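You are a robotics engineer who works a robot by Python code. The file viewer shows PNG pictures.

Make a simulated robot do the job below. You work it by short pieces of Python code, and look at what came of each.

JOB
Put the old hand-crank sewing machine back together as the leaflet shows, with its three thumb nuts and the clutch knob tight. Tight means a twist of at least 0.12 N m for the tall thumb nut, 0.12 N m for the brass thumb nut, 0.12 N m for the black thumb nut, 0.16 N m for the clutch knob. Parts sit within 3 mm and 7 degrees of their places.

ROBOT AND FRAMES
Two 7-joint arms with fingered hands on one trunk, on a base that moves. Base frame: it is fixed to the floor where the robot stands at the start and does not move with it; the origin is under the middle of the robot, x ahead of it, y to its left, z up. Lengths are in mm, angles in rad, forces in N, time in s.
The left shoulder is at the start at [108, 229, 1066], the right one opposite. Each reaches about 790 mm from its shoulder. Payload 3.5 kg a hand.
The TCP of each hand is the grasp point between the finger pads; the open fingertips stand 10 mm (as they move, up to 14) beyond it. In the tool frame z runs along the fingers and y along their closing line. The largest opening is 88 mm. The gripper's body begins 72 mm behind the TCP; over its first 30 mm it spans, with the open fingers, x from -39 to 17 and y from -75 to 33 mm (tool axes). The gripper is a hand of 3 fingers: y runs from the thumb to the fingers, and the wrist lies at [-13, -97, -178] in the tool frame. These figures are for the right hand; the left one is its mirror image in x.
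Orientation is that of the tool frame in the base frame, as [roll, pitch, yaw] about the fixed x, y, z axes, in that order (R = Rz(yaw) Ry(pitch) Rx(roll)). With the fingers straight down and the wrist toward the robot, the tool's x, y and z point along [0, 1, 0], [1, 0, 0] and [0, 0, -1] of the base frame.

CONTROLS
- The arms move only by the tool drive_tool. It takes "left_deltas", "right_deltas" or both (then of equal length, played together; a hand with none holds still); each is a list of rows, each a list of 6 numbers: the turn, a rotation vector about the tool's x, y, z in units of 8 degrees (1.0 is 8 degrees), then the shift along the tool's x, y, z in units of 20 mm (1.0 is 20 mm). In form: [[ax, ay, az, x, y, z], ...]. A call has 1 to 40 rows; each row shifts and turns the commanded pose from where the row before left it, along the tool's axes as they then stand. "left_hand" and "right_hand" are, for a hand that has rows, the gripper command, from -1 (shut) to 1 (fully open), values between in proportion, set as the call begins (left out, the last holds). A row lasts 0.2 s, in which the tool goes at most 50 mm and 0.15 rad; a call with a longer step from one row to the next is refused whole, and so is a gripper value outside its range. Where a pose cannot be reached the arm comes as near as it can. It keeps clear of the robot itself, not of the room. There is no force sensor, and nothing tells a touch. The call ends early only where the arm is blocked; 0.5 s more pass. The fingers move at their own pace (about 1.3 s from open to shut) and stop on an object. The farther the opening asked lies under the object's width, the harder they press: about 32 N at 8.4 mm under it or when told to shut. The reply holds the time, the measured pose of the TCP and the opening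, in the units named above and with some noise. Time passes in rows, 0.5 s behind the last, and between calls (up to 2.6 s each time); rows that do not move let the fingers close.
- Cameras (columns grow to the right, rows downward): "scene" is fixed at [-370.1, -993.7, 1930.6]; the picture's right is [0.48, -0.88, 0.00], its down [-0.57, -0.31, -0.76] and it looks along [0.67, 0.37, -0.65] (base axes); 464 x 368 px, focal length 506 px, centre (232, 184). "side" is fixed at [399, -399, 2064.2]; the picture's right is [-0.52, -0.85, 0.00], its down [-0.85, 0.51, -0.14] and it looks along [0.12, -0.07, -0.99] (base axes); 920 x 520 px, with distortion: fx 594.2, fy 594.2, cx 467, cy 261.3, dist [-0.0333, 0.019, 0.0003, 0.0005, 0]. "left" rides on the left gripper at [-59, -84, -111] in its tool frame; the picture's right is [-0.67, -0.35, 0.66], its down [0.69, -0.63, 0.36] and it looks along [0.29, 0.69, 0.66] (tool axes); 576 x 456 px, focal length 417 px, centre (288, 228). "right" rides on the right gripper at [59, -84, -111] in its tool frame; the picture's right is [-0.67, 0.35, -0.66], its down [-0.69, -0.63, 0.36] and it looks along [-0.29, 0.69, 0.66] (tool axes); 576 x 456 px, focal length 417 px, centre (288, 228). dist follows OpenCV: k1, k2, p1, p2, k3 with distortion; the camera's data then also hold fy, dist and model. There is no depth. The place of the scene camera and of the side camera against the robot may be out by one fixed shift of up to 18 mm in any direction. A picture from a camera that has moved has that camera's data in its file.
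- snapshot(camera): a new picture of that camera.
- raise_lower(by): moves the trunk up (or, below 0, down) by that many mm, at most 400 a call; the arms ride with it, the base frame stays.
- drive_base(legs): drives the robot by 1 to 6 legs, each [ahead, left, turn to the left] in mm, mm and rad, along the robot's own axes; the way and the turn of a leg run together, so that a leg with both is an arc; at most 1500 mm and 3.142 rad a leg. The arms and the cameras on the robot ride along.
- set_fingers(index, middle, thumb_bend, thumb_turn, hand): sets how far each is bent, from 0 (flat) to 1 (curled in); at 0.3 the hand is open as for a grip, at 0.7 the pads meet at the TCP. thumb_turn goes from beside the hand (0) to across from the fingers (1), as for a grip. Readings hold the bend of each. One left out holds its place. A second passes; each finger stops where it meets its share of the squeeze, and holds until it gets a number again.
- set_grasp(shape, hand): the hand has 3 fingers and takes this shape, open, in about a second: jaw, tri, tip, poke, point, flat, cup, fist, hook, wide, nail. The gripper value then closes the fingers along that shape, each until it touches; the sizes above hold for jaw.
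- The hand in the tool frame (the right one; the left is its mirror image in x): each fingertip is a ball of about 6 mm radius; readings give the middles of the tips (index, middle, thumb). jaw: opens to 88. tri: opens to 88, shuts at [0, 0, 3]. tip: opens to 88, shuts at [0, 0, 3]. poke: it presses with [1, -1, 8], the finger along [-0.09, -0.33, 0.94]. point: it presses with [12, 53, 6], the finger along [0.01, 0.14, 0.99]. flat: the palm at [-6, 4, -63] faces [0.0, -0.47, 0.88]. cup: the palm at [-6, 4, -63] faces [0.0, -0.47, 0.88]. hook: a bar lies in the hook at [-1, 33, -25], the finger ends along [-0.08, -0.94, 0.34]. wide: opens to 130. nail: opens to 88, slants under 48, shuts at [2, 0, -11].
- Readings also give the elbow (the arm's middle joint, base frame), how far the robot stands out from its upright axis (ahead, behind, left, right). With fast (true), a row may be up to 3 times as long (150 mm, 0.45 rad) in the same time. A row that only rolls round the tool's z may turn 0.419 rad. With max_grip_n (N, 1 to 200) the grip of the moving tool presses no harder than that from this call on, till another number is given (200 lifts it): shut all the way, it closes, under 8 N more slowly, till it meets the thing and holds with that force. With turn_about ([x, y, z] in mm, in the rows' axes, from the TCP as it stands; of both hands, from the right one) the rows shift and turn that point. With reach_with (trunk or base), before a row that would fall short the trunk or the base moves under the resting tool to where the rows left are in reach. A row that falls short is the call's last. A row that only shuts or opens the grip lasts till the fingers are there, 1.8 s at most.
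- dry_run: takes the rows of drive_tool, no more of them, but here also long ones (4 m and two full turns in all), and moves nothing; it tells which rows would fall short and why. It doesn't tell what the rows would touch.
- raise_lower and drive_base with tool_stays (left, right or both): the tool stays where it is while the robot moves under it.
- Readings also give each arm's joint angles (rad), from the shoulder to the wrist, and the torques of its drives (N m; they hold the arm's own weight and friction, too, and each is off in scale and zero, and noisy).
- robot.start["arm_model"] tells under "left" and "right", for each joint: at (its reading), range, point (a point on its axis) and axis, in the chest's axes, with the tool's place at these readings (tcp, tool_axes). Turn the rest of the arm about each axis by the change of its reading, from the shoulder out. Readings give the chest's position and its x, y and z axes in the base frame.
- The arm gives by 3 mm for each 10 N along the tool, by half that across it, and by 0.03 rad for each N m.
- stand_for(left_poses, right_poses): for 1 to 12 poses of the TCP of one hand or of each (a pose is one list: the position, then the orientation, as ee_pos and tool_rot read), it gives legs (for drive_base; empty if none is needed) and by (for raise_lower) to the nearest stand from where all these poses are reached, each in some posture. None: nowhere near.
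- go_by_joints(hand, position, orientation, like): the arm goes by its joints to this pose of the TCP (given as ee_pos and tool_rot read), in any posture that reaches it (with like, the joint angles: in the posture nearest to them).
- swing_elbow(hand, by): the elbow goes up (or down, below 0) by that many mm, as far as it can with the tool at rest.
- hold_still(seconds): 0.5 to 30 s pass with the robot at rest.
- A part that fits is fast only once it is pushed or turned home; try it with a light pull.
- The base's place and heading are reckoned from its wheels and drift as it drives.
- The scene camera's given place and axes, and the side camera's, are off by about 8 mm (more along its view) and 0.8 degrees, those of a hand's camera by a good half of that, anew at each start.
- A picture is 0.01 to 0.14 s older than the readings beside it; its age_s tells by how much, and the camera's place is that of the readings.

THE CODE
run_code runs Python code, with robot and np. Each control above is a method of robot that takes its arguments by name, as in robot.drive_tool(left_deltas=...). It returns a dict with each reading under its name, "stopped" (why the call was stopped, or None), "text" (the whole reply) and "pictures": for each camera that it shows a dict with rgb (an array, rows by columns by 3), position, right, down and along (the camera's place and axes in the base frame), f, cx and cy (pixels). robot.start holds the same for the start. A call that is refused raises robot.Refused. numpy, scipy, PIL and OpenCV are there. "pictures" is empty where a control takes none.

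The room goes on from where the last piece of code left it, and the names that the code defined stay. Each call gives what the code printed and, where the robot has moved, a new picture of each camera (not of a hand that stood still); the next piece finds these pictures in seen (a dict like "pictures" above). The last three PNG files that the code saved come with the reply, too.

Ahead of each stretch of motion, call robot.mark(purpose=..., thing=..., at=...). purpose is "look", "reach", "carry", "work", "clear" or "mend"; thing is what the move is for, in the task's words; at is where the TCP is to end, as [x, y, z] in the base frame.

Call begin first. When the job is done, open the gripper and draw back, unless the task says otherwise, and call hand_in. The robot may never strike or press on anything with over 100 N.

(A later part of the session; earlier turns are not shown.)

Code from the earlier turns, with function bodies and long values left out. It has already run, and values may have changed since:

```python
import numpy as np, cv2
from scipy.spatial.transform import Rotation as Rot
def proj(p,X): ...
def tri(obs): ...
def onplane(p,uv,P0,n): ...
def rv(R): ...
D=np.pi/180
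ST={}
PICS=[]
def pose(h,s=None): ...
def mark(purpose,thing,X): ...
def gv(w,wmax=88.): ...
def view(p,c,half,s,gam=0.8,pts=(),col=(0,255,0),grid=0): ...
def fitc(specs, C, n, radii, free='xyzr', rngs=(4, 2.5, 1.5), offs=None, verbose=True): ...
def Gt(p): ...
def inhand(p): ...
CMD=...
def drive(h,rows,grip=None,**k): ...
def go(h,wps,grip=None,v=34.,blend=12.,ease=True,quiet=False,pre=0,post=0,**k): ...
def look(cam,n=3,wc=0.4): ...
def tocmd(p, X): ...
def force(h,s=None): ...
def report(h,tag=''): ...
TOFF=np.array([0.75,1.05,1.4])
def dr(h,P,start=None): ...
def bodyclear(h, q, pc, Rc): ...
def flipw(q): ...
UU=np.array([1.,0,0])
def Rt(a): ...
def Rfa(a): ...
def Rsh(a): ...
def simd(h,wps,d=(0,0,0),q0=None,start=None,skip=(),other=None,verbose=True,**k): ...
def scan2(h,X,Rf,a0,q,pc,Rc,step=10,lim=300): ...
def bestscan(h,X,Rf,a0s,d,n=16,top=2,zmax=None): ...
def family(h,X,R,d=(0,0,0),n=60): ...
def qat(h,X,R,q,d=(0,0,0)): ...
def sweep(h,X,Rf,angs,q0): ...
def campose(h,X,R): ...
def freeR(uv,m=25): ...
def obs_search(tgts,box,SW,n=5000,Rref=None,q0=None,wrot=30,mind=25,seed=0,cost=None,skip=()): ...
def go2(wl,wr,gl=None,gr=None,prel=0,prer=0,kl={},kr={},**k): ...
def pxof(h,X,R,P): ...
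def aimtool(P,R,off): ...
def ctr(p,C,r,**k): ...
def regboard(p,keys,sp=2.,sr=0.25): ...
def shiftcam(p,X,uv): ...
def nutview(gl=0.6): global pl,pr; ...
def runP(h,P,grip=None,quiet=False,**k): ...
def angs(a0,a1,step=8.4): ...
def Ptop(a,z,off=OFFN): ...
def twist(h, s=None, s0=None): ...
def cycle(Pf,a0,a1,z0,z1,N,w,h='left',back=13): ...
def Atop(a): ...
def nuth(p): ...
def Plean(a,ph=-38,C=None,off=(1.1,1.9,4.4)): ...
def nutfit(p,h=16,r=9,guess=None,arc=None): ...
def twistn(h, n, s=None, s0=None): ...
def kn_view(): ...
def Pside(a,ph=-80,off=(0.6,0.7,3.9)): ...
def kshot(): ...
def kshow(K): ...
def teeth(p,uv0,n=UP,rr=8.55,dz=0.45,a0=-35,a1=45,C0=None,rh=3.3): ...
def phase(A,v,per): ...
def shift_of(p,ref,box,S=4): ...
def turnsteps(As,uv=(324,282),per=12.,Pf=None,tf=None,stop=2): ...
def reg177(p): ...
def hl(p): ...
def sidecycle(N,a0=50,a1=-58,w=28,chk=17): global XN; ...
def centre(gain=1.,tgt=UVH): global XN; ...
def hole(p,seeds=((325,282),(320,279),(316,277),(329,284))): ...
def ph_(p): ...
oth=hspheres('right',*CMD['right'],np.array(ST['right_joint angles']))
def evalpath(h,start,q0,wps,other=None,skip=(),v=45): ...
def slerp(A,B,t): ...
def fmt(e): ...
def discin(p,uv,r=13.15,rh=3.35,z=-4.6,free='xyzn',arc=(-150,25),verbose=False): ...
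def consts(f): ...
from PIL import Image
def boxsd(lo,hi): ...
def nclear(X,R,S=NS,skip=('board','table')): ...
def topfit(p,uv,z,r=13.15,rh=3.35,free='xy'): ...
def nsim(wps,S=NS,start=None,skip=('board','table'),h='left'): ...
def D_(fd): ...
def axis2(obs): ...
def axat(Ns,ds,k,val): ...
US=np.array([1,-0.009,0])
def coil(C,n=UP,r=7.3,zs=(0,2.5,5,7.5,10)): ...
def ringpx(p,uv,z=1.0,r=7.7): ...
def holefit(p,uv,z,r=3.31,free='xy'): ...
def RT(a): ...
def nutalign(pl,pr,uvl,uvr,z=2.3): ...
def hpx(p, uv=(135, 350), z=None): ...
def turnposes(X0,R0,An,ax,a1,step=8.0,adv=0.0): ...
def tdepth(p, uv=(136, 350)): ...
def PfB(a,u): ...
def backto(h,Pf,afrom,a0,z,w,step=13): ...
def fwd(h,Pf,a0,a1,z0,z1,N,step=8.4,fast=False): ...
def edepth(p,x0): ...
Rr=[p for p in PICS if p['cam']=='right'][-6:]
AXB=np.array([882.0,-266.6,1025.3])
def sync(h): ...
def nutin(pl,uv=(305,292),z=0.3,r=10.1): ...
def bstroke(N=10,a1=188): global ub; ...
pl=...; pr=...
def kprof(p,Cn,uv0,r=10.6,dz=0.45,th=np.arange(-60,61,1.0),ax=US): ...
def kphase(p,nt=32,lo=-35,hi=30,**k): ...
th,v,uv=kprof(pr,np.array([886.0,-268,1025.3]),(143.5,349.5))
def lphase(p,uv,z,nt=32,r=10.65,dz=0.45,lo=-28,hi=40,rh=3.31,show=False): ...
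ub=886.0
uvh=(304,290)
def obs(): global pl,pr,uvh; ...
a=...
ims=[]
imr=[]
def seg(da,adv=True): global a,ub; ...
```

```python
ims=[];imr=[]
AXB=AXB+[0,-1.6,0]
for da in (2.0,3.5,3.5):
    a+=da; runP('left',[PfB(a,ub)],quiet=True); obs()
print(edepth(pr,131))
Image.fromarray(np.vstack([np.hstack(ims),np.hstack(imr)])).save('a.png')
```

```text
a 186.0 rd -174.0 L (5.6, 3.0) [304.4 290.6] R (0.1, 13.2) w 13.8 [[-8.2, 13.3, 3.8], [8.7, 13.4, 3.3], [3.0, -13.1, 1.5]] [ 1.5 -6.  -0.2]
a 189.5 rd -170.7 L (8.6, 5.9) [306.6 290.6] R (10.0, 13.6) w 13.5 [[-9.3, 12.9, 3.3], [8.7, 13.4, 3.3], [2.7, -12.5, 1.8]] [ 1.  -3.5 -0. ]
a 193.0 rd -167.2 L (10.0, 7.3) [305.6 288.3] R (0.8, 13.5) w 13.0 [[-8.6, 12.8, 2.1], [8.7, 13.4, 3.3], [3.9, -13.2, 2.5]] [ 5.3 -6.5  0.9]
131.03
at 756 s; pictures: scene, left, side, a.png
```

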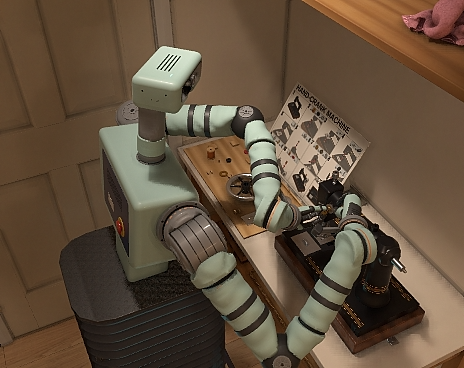

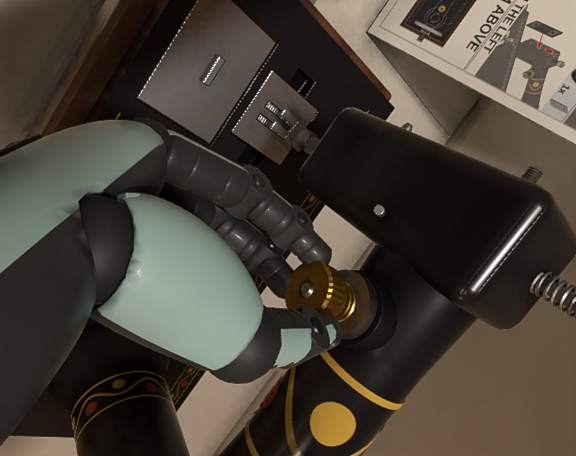

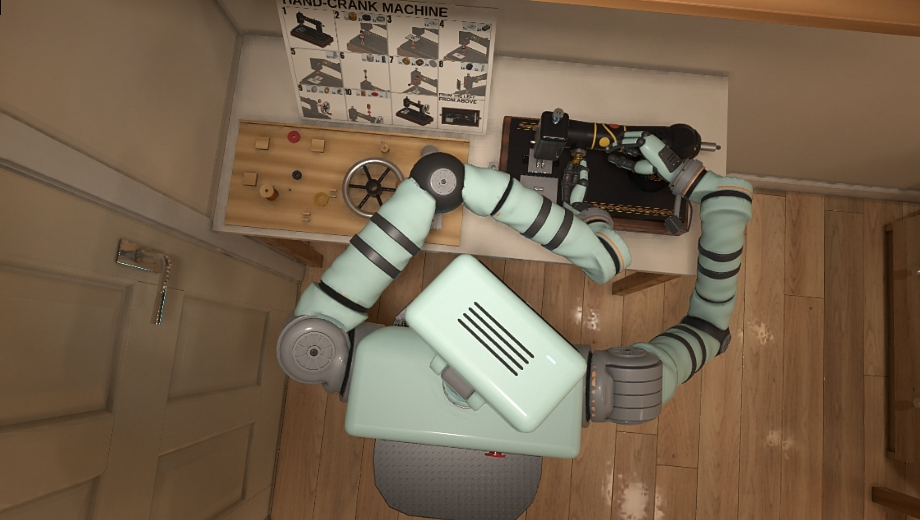

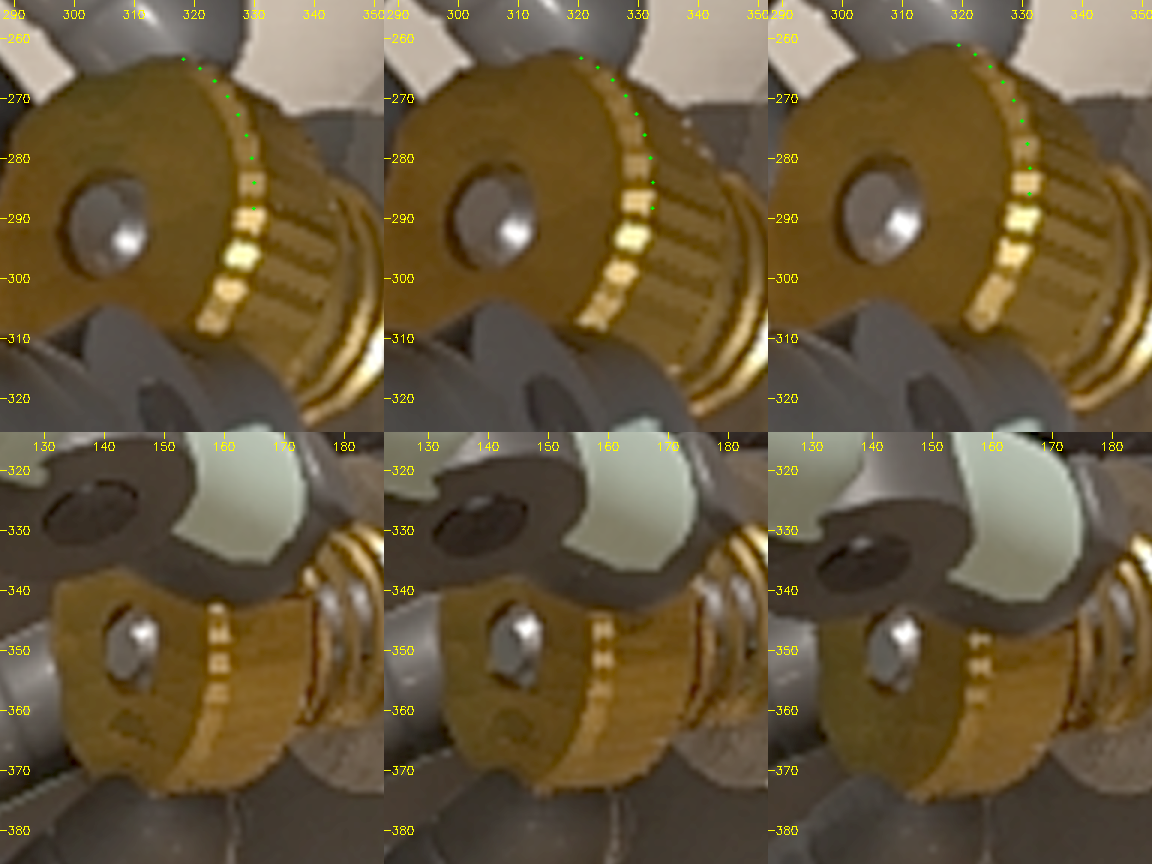

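```python
print(sync('right'),CMD['right'][1],ST['right_joint angles'],ST['right_fingertips'])
NB=np.array([891.0,-268.6,1025.8])
def RsB(b,lean=8):
    z=np.array([0,np.sin(b*D),-np.cos(b*D)]); y=np.array([0,np.cos(b*D),np.sin(b*D)]); R=np.c_[np.cross(y,z),y,z]
    Q=Rot.from_rotvec(np.array([0,-1.0,0])*lean*D).as_matrix(); R2=R@Q
    return R2
print(RsB(0,10))
def PsB(b,back=0,lean=8,off=(0,0.5,4.0)):
    R=RsB(b,lean); return (NB-R@(np.array(off)+[0,0,back]),R)
for lean in (0,10,20):
  for b0 in (-15,0):
    print('lean',lean,'b0',b0)
    r=simd('right',[PsB(b0,32,lean),PsB(b0,0,lean)],skip=('tstud',))
    for b in (b0+20,b0+40):
        simd('right',[PsB(b,0,lean)],q0=r[1][-1],start=PsB(b0,0,lean),skip=('tstud',))
```

```text
(array([ 0.6,  0.6, -0.5]), array([0., 0., 0.])) [[-0.69  0.7   0.16]
 [ 0.58  0.41  0.71]
 [ 0.43  0.58 -0.69]] [0.387, 0.719, 0.295, 2.136, 2.012, -1.388, 0.401] [[0.8, 8.1, 2.7], [-6.9, -3.4, -39.9], [0.4, -9.9, 1.9]]
[[-0.98  0.    0.17]
 [ 0.    1.    0.  ]
 [-0.17  0.   -0.98]]
lean 0 b0 -15
right rows 17 err 0.1 dq 0.07 m 0.39 min|q6| 1.4 q [ 1.14  0.92 -0.55  1.89  2.38 -2.13  0.26] elb [ 749. -520. 1096.] 
    clear [(27.8, 'arm', 0, 7), (7.0, 'head', 4, 16)] 
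right rows 6 err 0.1 dq 0.07 m 0.48 min|q6| 1.98 q [ 0.89  0.87 -0.26  1.88  2.38 -1.98  0.03] elb [ 716. -531. 1040.] 
    clear [(7.3, 'head', 4, 0)] 
right rows 9 err 0.2 dq 0.08 m 0.41 min|q6| 1.87 q [ 0.7   0.75 -0.04  1.83  2.45 -1.87 -0.18] elb [ 684. -521.  986.] 
    clear [(7.3, 'head', 4, 0), (13.0, 'arm', 1, 6)] 
lean 0 b0 0
right rows 15 err 0.1 dq 0.06 m 0.39 min|q6| 1.4 q [ 0.95  0.89 -0.32  1.88  2.38 -2.01  0.09] elb [ 724. -530. 1054.] 
    clear [(28.7, 'arm', 0, 7), (11.3, 'head', 4, 14)] 
right rows 6 err 0.1 dq 0.06 m 0.44 min|q6| 1.9 q [ 0.74  0.79 -0.09  1.85  2.43 -1.9  -0.12] elb [ 692. -525.  999.] 
    clear [(11.7, 'head', 4, 0), (13.0, 'arm', 1, 4)] 
right rows 9 err 0.1 dq 0.07 m 0.33 min|q6| 1.83 q [ 0.59  0.64  0.08  1.78  2.53 -1.83 -0.32] elb [ 664. -501.  950.] 
    clear [(11.8, 'head', 4, 0), (12.4, 'arm', 3, 5), (-17.7, 'pillar', 12, 8)] 
lean 10 b0 -15
right rows 17 err 0.2 dq 0.07 m 0.39 min|q6| 1.4 q [ 1.08  0.94 -0.48  2.02  2.23 -2.07  0.19] elb [ 739. -528. 1085.] 
    clear [(14.1, 'arm', 0, 16), (21.7, 'head', 0, 12)] 
right rows 6 err 0.1 dq 0.08 m 0.49 min|q6| 1.9 q [ 0.81  0.87 -0.18  2.01  2.22 -1.9  -0.04] elb [ 701. -535. 1025.] 
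    clear [(14.0, 'arm', 1, 4)] 
right rows 9 err 0.2 dq 0.09 m 0.49 min|q6| 1.78 q [ 0.61  0.72  0.04  1.96  2.29 -1.78 -0.25] elb [ 666. -520.  968.] 
    clear [(13.7, 'arm', 1, 6)] 
lean 10 b0 0
right rows 15 err 0.1 dq 0.06 m 0.39 min|q6| 1.4 q [ 0.87  0.89 -0.25  2.02  2.22 -1.94  0.02] elb [ 711. -536. 1040.] 
    clear [(14.1, 'arm', 1, 14), (24.4, 'head', 0, 12)] 
right rows 6 err 0.1 dq 0.06 m 0.5 min|q6| 1.81 q [ 0.66  0.76 -0.01  1.98  2.27 -1.81 -0.19] elb [ 674. -525.  981.] 
    clear [(13.7, 'arm', 1, 4)] 
right rows 9 err 0.2 dq 0.07 m 0.49 min|q6| 1.73 q [ 0.51  0.59  0.15  1.91  2.37 -1.73 -0.39] elb [ 643. -495.  932.] 
    clear [(13.7, 'arm', 1, 3), (3.0, 'pillar', 12, 8)] 
lean 20 b0 -15
right rows 18 err 0.2 dq 0.06 m 0.35 min|q6| 1.4 q [ 1.    0.94 -0.42  2.15  2.07 -2.02  0.11] elb [ 727. -535. 1070.] 
    clear [(14.8, 'arm', 0, 17), (26.6, 'head', 0, 12)] 
right rows 6 err 0.1 dq 0.08 m 0.36 min|q6| 1.84 q [ 0.73  0.84 -0.12  2.14  2.06 -1.84 -0.11] elb [ 685. -537. 1007.] 
    clear [(14.6, 'arm', 1, 5)] 
right rows 9 err 0.2 dq 0.09 m 0.36 min|q6| 1.7 q [ 0.53  0.68  0.1   2.09  2.13 -1.7  -0.33] elb [ 646. -515.  949.] 
    clear [(14.4, 'arm', 1, 5)] 
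lean 20 b0 0
right rows 16 err 0.2 dq 0.05 m 0.35 min|q6| 1.4 q [ 0.79  0.87 -0.18  2.14  2.06 -1.88 -0.05] elb [ 696. -538. 1022.] 
    clear [(14.8, 'arm', 1, 15), (29.4, 'head', 0, 13)] 
right rows 6 err 0.1 dq 0.06 m 0.37 min|q6| 1.74 q [ 0.57  0.72  0.06  2.11  2.11 -1.74 -0.27] elb [ 656. -521.  961.] 
    clear [(14.4, 'arm', 1, 3)] 
right rows 9 err 0.2 dq 0.07 m 0.37 min|q6| 1.64 q [ 0.43  0.53  0.21  2.03  2.21 -1.64 -0.47] elb [ 622. -485.  913.] 
    clear [(14.4, 'arm', 1, 3)]
at 756 s; pictures: scene, side
```

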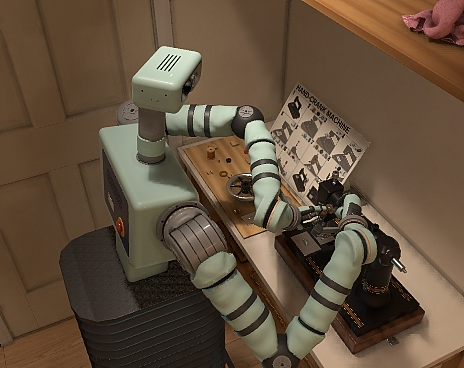

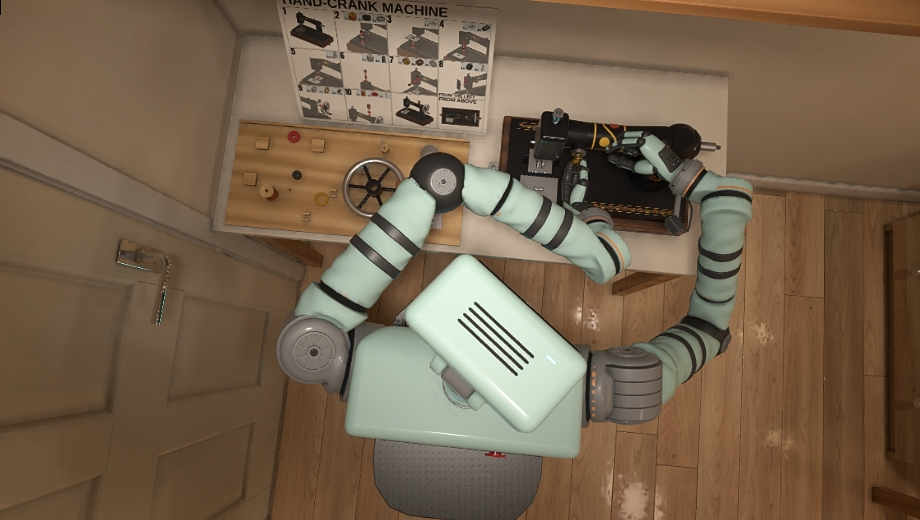

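```python
X0,R0=CMD['left']
mark('clear','brass thumb nut',(830,-255,1025))
drive('left',[[0]*6],grip=gv(34)); print(sync('left'))
X0,R0=CMD['left']
wl=[(X0-US*22,RT(185)),((835,-258,1022),RT(130))]
LEAN=12
wr=[PsB(-5,26,LEAN)]
simd('left',wl,other=oth,skip=('tstud',)); simd('right',wr,skip=('tstud',))
mark('reach','brass thumb nut',PsB(-5,0,LEAN)[0])
go2(wl,wr,gr=gv(36),prer=2)
pl=look('left'); pr=look('right'); report('left'); report('right'); print(ST['right_fingertips'])
Image.fromarray(np.hstack([view(pl,(370,310),(60,55),7,0.6),view(pr,(240,300),(70,55),7,0.6,pts=[[NB]])])).save('a.png')
```

```text
(array([-0. ,  0.2, -0. ]), array([-0.,  0., -0.]))
left rows 13 err 0.1 dq 0.09 m 0.32 min|q6| 2.03 q [ 1.69  0.13 -1.49  2.03  0.95 -2.03  0.3 ] elb [ 815.   45. 1144.] 
    clear [(22.9, 'arm', 0, 0)] other 36
right rows 15 err 0.1 dq 0.06 m 0.4 min|q6| 1.4 q [ 0.99  0.95 -0.32  2.05  2.25 -1.98  0.11] elb [ 723. -538. 1073.] 
    clear [(28.4, 'arm', 0, 8), (23.9, 'head', 0, 12)] 
left t 761.8 cmd [ 835. -258. 1022.] rd [-0.2  0.9  0.9] G [-0.1  1.1  0.7] rot [0.3 0.1 0.1] w 32.5 F [-0.3  1.   0. ] t567 [-0.11  0.03  0.01]
     elb [ 815.   35. 1176.] q [ 1.83  0.14 -1.54  2.05  1.03 -2.01  0.4 ]
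right t 761.8 cmd [ 884.8 -266.5 1055.1] rd [ 0.1 -0.5  1.9] G [ 0.6 -1.4  1.7] rot [ 0.3  0.  -0.2] w 34.6 tq [10.93, 5.58, 4.68, 0.77, 0.1, 0.35, 0.04]
     elb [ 725. -539. 1073.] q [ 1.01  0.96 -0.31  2.06  2.27 -1.98  0.13]
left t 761.8 cmd [ 835. -258. 1022.] rd [-0.2  0.9  0.9] G [-0.1  1.1  0.7] rot [0.3 0.1 0.1] w 32.5 F [-0.3  1.   0. ] t567 [-0.11  0.03  0.01]
right t 761.8 cmd [ 884.8 -266.5 1055.1] rd [ 0.1 -0.5  1.9] G [ 0.6 -1.4  1.7] rot [ 0.3  0.  -0.2] w 34.6 tq [10.93, 5.58, 4.68, 0.77, 0.1, 0.35, 0.04]
[[0.8, 24.0, 2.3], [-6.9, -3.4, -39.9], [-0.5, -24.4, 2.3]]
at 762 s; pictures: scene, right, left, side, a.png
```

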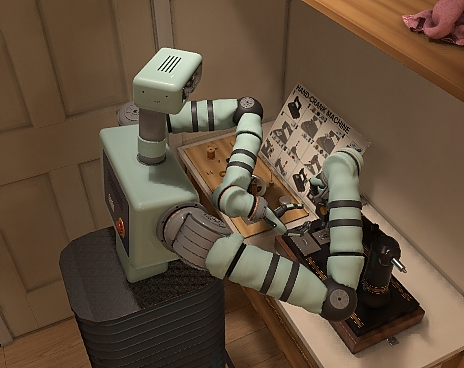

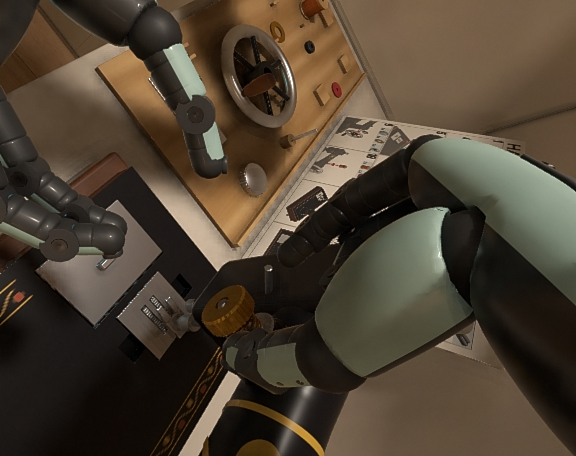

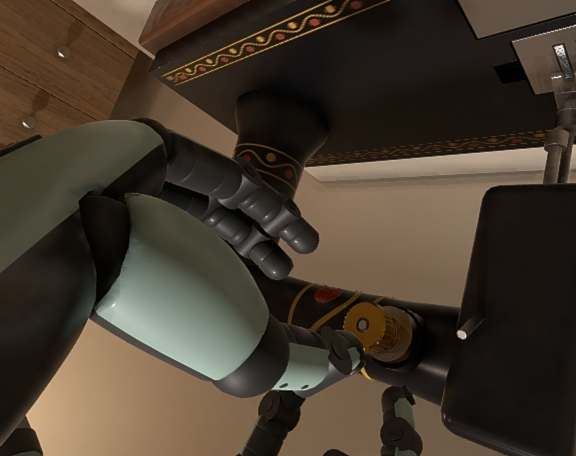

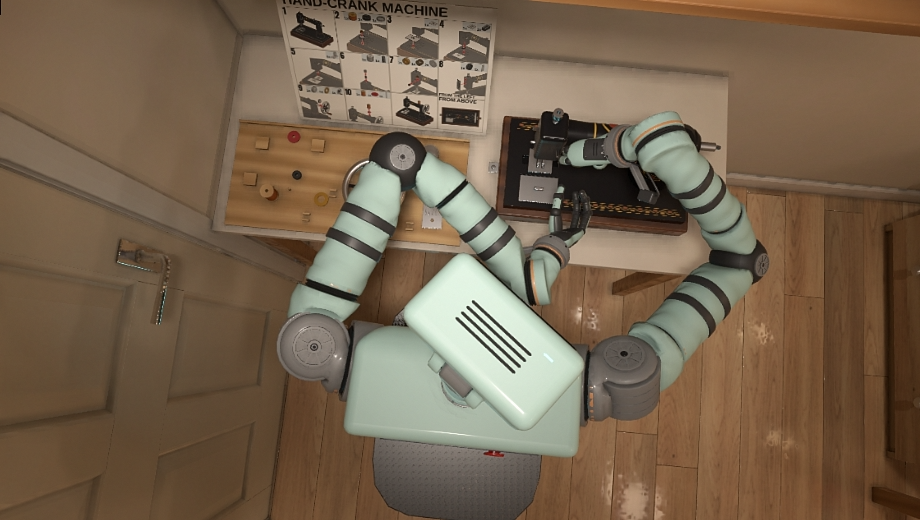

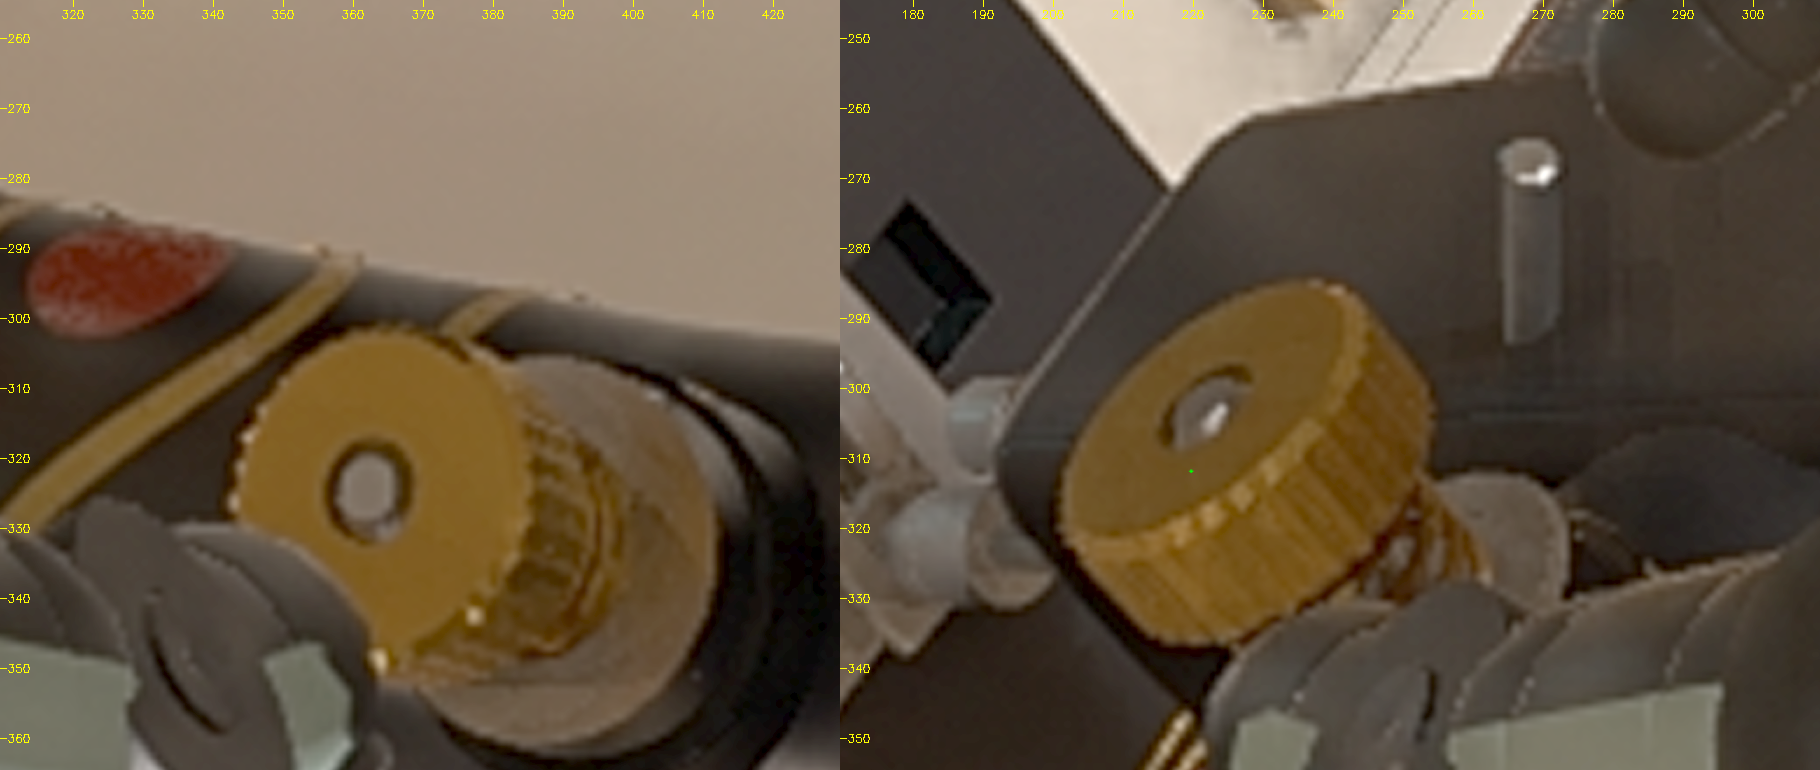

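```python
Xr,Rr_=Gt(pr)
fr=fitc([(pr,0,{}),(pr,1,{})],onplane(pr,(222,303),np.array([886.5,0,0]),UU),US,[10.1,3.31],free='xyz',rngs=(3,2,1.2))
fl=fitc([(pl,0,{}),(pl,1,{})],onplane(pl,(362.3,324.7),np.array([885.0,0,0]),UU),US,[10.1,3.31],free='xyz',rngs=(3,2,1.2))
print('tri',tri([(pr,(222,303)),(pl,(362.3,324.7))]))
tp=Xr+(np.array(ST['right_fingertips'])+TOFF*[-1,1,1])@Rr_.T; print(tp)
Image.fromarray(np.hstack([view(pl,(345,375),(80,75),6,0.6,pts=[tp,fl['rings'][0]]),view(pr,(255,305),(70,75),6,0.6,pts=[tp,fr['rings'][0]])])).save('a.png')
```

```text
C [ 886.92 -267.11 1029.55] n  r [10.1   3.31] o [0. 0.] N [67, 58] med 0.15
C [ 885.56 -267.31 1024.85] n  r [10.1   3.31] o [0. 0.] N [56, 68] med 0.12
tri (array([ 887.79, -266.94, 1026.01]), array([1.89, 1.89]))
[[ 885.73 -242.44 1050.44]
 [ 884.47 -266.12 1095.48]
 [ 886.93 -290.65 1054.8 ]]
at 762 s; pictures: a.png
```

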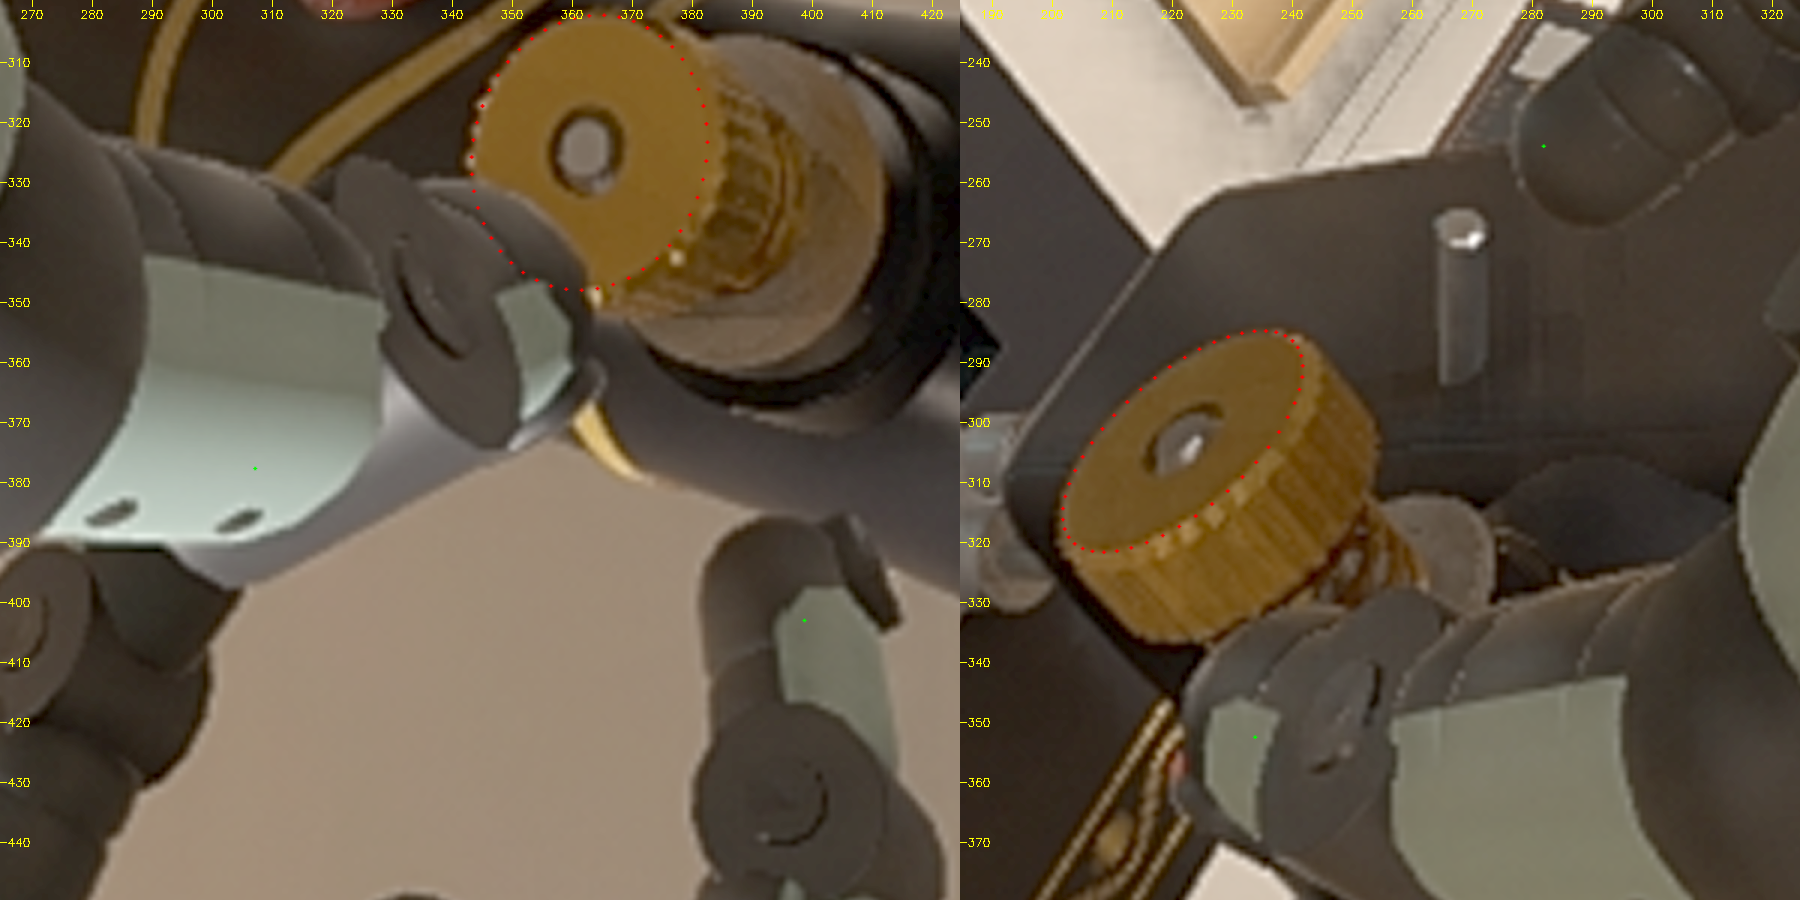

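```python
def fixr(p,dx=8.0,dy=-0.5):
    q=dict(p); q['cx']=p['cx']+dx; q['cy']=p['cy']+dy; return q
prf=fixr(pr)
fr=fitc([(prf,0,{}),(prf,1,{})],onplane(prf,(222,303),np.array([886.5,0,0]),UU),US,[10.1,3.31],free='xyz',rngs=(3,2,1.2))
Nmid=fr['C']+US*4.6; print(Nmid,tocmd(pr,Nmid))
NB=0.5*(tocmd(pr,Nmid)+np.array([891.5,-266.3,1027.1])-(pose('right')[0]-CMD['right'][0])); print(NB)
go('right',[PsB(-5,0,LEAN,off=(-0.5,0.8,3.7))],v=8)
pl=look('left'); pr=fixr(look('right'))
Xr,Rr_=Gt(pr); tp=Xr+(np.array(ST['right_fingertips'])+TOFF*[-1,1,1])@Rr_.T
fr=fitc([(pr,0,{}),(pr,1,{})],onplane(pr,(268,285),np.array([886.5,0,0]),UU),US,[10.1,3.31],free='xyz',rngs=(5,3,2,1.2))
print('nut mid in tool',Rr_.T@(fr['C']+US*4.6-Xr),ST['right_fingertips'])
Image.fromarray(np.hstack([view(pl,(360,330),(80,75),6,0.6,pts=[tp]),view(pr,(270,295),(70,75),6,0.6,pts=[tp,fr['rings'][0]])])).save('a.png')
```

```text
C [ 884.66 -269.25 1028.16] n  r [10.1   3.31] o [0. 0.] N [67, 61] med 0.21
[ 889.26 -269.29 1028.16] [ 889.05 -268.74 1027.06]
[ 890.22 -267.28 1026.12]
right t 763.2 cmd [ 889.  -267.8 1029.7] rd [ 0.1 -0.3 -0.1] G [ 0.4 -0.1  0.6] rot [ 0.2  0.1 -0.1] w 34.6 tq [10.56, 5.92, 4.91, 0.93, 0.14, 0.34, 0.04]
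     elb [ 719. -539. 1056.] q [ 0.94  0.93 -0.31  2.07  2.2  -1.96  0.08]
C [ 885.31 -268.71 1028.6 ] n  r [10.1   3.31] o [0. 0.] N [67, 58] med 0.18
nut mid in tool [-0.52 -0.75  1.46] [[0.8, 24.0, 2.3], [-6.9, -3.4, -39.9], [-0.5, -24.4, 2.3]]
at 763 s; pictures: scene, right, side, a.png
```

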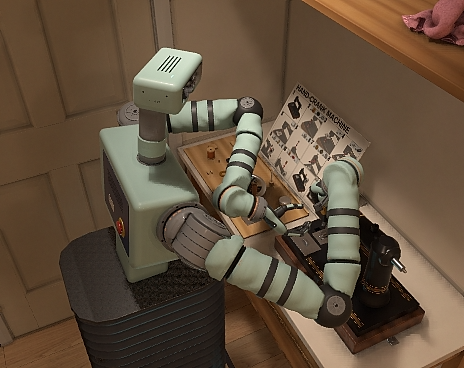

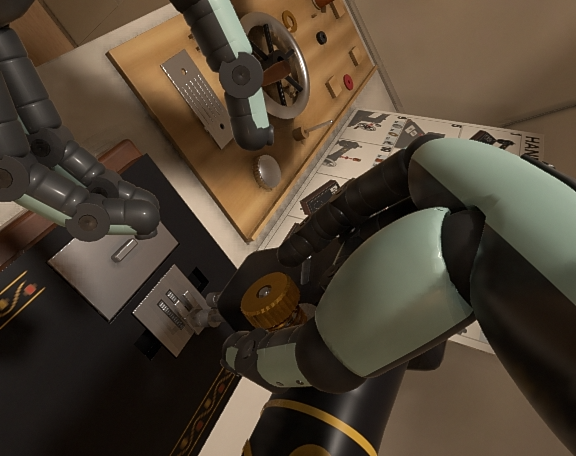

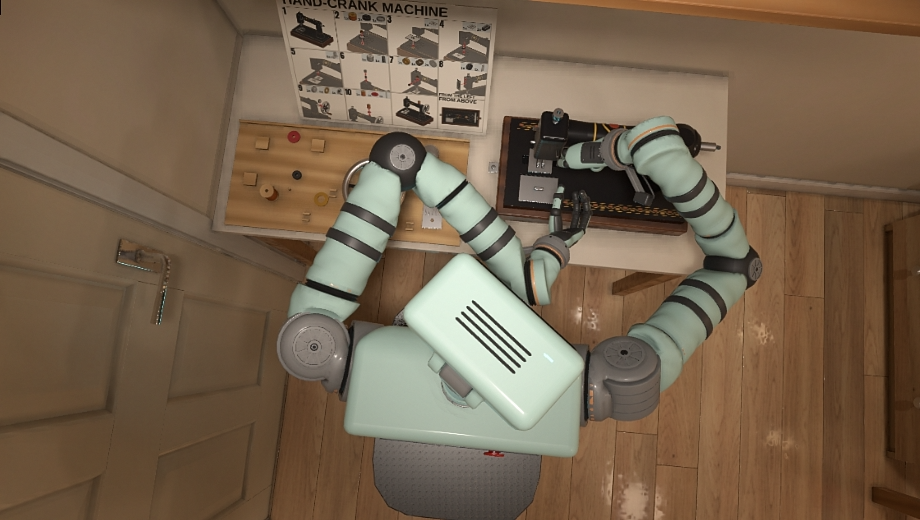

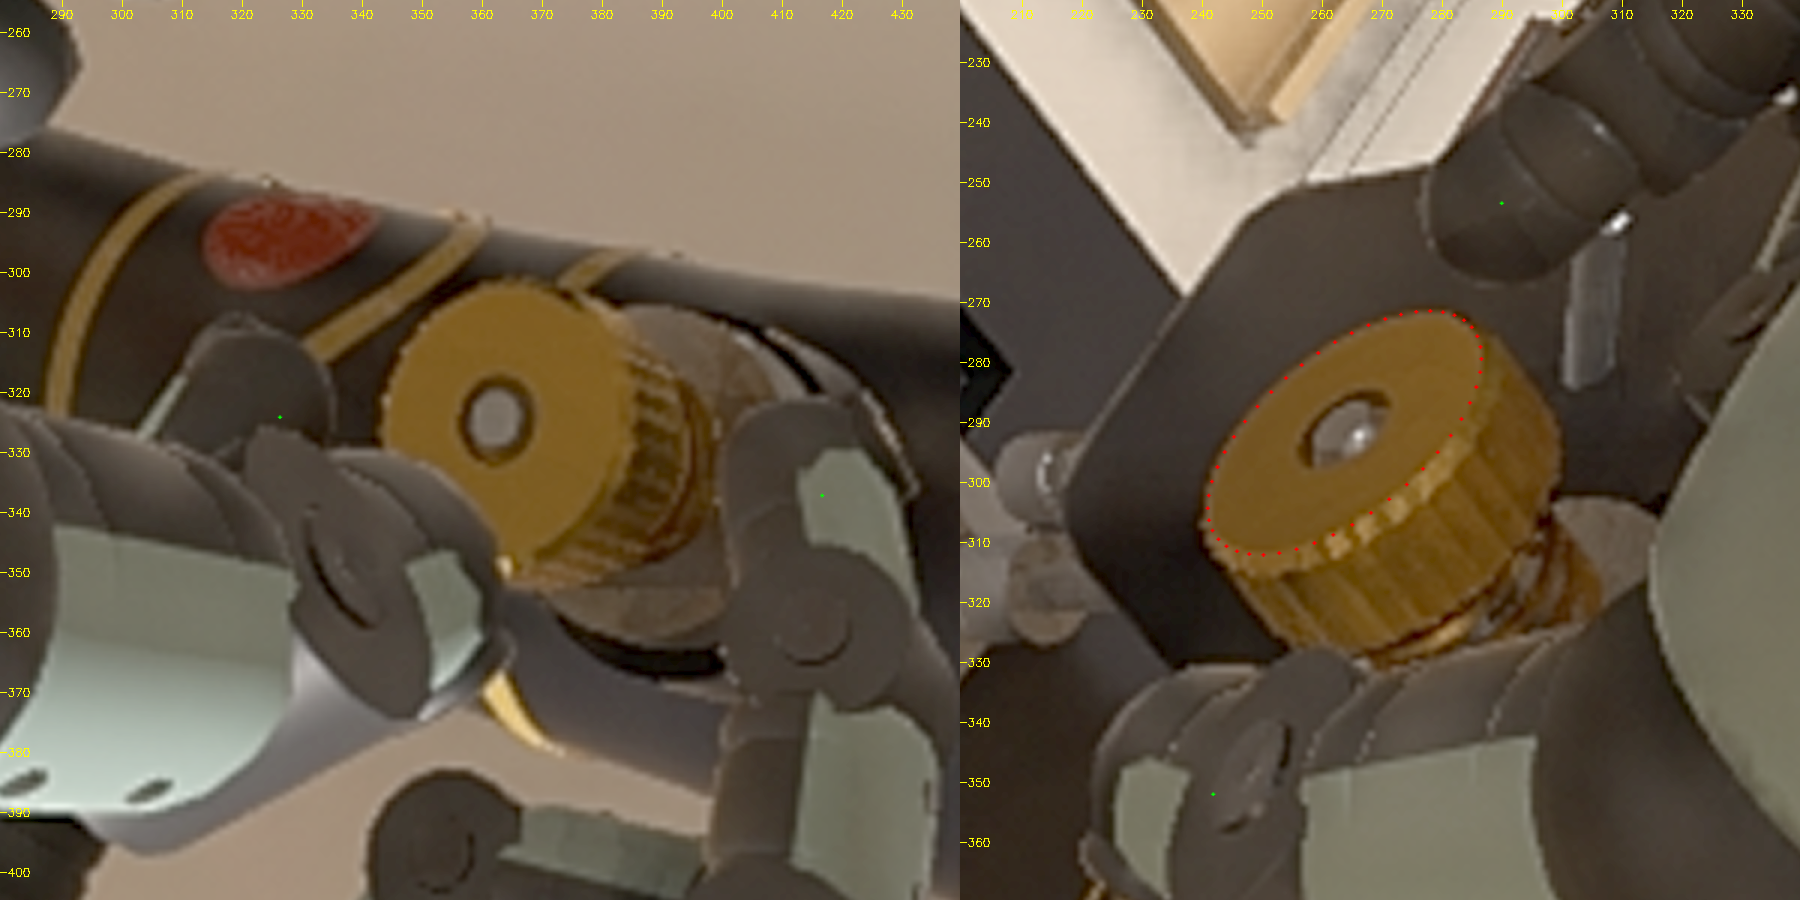

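```python
mark('work','brass thumb nut',CMD['right'][0])
OFR=(-0.5,0.8,3.7); b=-5.0
drive('right',[[0]*6],grip=-1,max_grip_n=24)
ims=[];imr=[]
def obsR():
    global pl,pr
    pl=look('left'); pr=fixr(look('right'))
    print('b',b,'w',ST['right_width'],ST['right_fingertips'],'rd',(pose('right')[0]-CMD['right'][0]).round(1),(rv(pose('right')[1]@CMD['right'][1].T)/D).round(1),ST['right_joint torques'][4:])
    ims.append(view(pl,(366,325),(32,32),6,0.6)); imr.append(view(pr,(268,295),(32,32),6,0.6))
obsR()
for i in range(4):
    b+=4; runP('right',[PsB(b,0,LEAN,off=OFR)],quiet=True); obsR()
Image.fromarray(np.vstack([np.hstack(ims),np.hstack(imr)])).save('a.png')
```

```text
b -5.0 w 16.0 [[0.2, 13.8, 2.9], [-7.6, -2.3, -41.7], [-0.3, -13.1, 2.1]] rd [ 0.4 -0.1 -0.3] [ 0.3  0.2 -0.1] [0.13, 0.35, 0.03]
b -1.0 w 13.9 [[-0.1, 14.7, 3.1], [-6.8, -3.1, -46.6], [-0.3, -13.1, 2.1]] rd [-1.2 -1.  -0.4] [ 0.   0.1 -0.2] [0.16, 0.36, 0.08]
b 3.0 w 13.8 [[-0.1, 14.7, 3.1], [-7.1, -1.4, -49.6], [-1.3, -11.9, 2.0]] rd [-1.2 -1.2 -0.4] [-0.4  0.  -0.2] [0.04, 0.78, 0.03]
b 7.0 w 14.2 [[0.2, 13.6, 2.6], [-7.1, -1.4, -49.6], [0.0, -12.4, 1.5]] rd [-0.9 -0.8  3.8] [ 0.4 -0.1 -0.2] [0.21, 0.21, 0.1]
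b 11.0 w 14.1 [[0.2, 13.6, 2.6], [-7.1, -1.4, -49.6], [-1.1, -12.7, 1.6]] rd [-1.1 -0.9  4.2] [ 0.2  0.1 -0. ] [0.22, 0.12, 0.03]
at 767 s; pictures: scene, right, side, a.png
```

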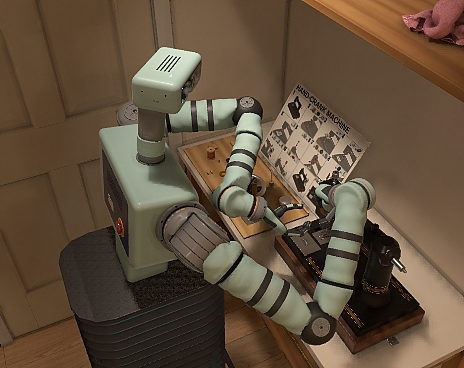

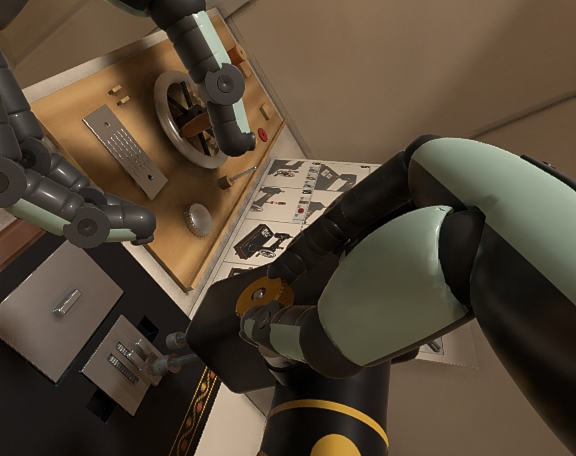

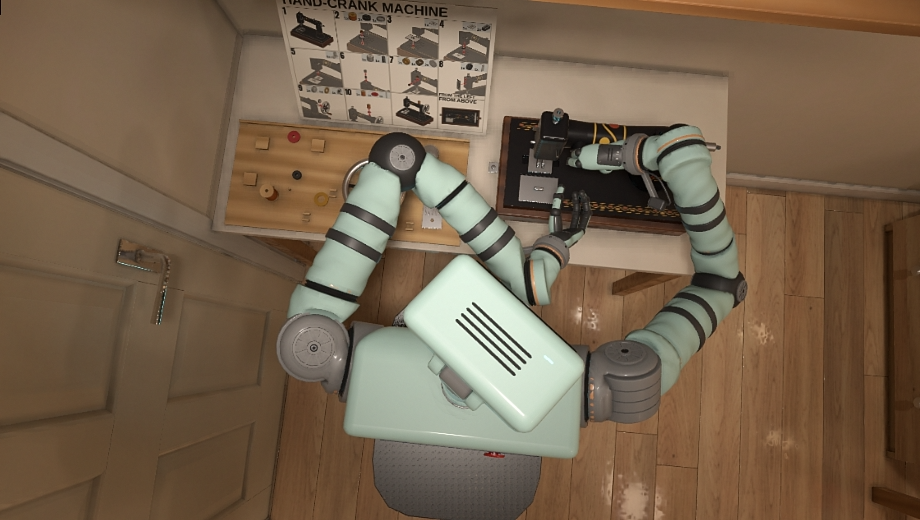

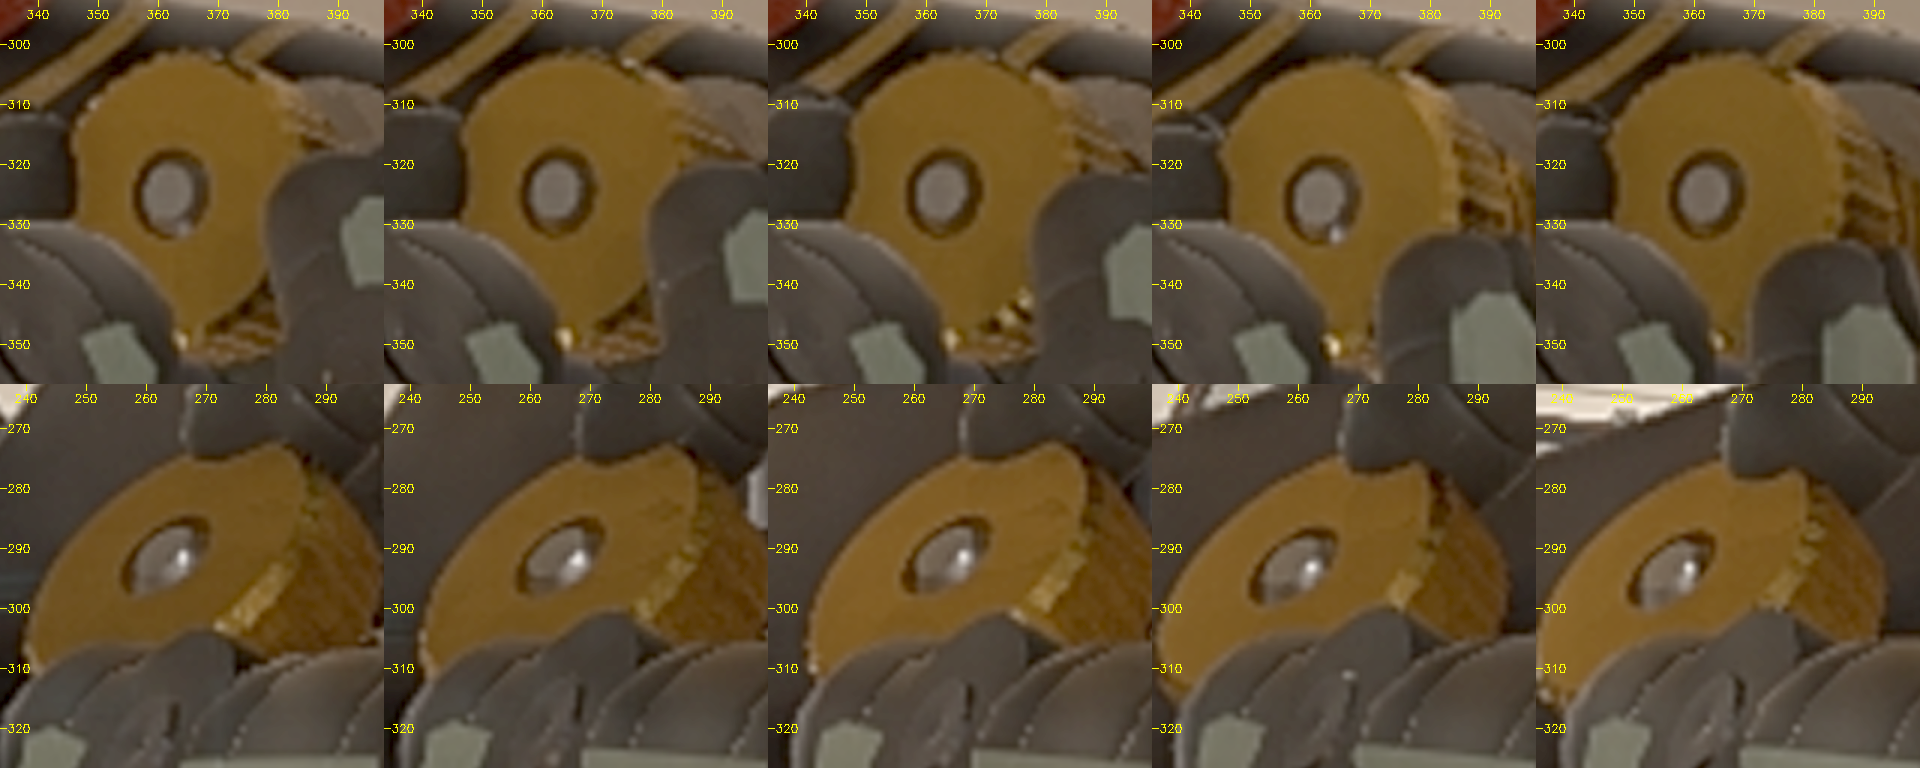

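```python
Ls=[p for p in PICS if p['cam']=='left'][-7:]
def rimphase(p,uv,u0,r,dz,lo,hi,nt=32,ax=US):
    f=fitc([(p,0,{}),(p,1,{})],onplane(p,uv,np.array([u0,0,0]),UU),ax,[10.1,3.31],free='yz',rngs=(2,1.2),verbose=False); C=f['C']
    th=np.arange(lo,hi+.1,1.0); g=p['rgb'].astype(np.float32).mean(2); out=0
    for d_ in dz:
        Pp=C+ax*d_+r*np.c_[0*th,-np.sin(th*D),np.cos(th*D)]; u=proj(p,Pp).astype(np.float32)
        out=out+cv2.remap(g,u[:,0][None],u[:,1][None],cv2.INTER_CUBIC)[0]/len(dz)
    w=np.hanning(len(th)); vv=out-np.polyval(np.polyfit(th,out,2),th); zz=(w*vv*np.exp(-1j*nt*th*D)).sum()/w.sum()
    return round(float((-np.angle(zz)/D/nt)%(360/nt)),1),round(float(abs(zz)),1)
for p in Ls:
    print(p['id'],p['st']['clock'],'side',rimphase(p,(362.3,324.7),885.5,10.9,(2.5,3.5,4.5,5.5,6.5),205,262),'silh',rimphase(p,(362.3,324.7),885.5,10.8,(0.9,),115,185))
ims=[view(p,(370,318),(24,22),8,0.6) for p in Ls]; ims.append(ims[-1]*0)
Image.fromarray(np.vstack([np.hstack(ims[:4]),np.hstack(ims[4:])])).save('a.png')
```

```text
434 761.8 side (5.5, 3.3) silh (7.7, 3.0)
436 763.2 side (5.6, 4.6) silh (7.5, 2.0)
438 764.5 side (5.0, 2.4) silh (8.7, 4.8)
440 765.2 side (6.0, 3.3) silh (6.9, 1.5)
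442 765.9 side (6.5, 3.4) silh (9.0, 2.7)
444 766.6 side (5.1, 3.2) silh (8.9, 1.7)
446 767.5 side (5.9, 2.9) silh (8.1, 3.3)
at 767 s; pictures: a.png
```

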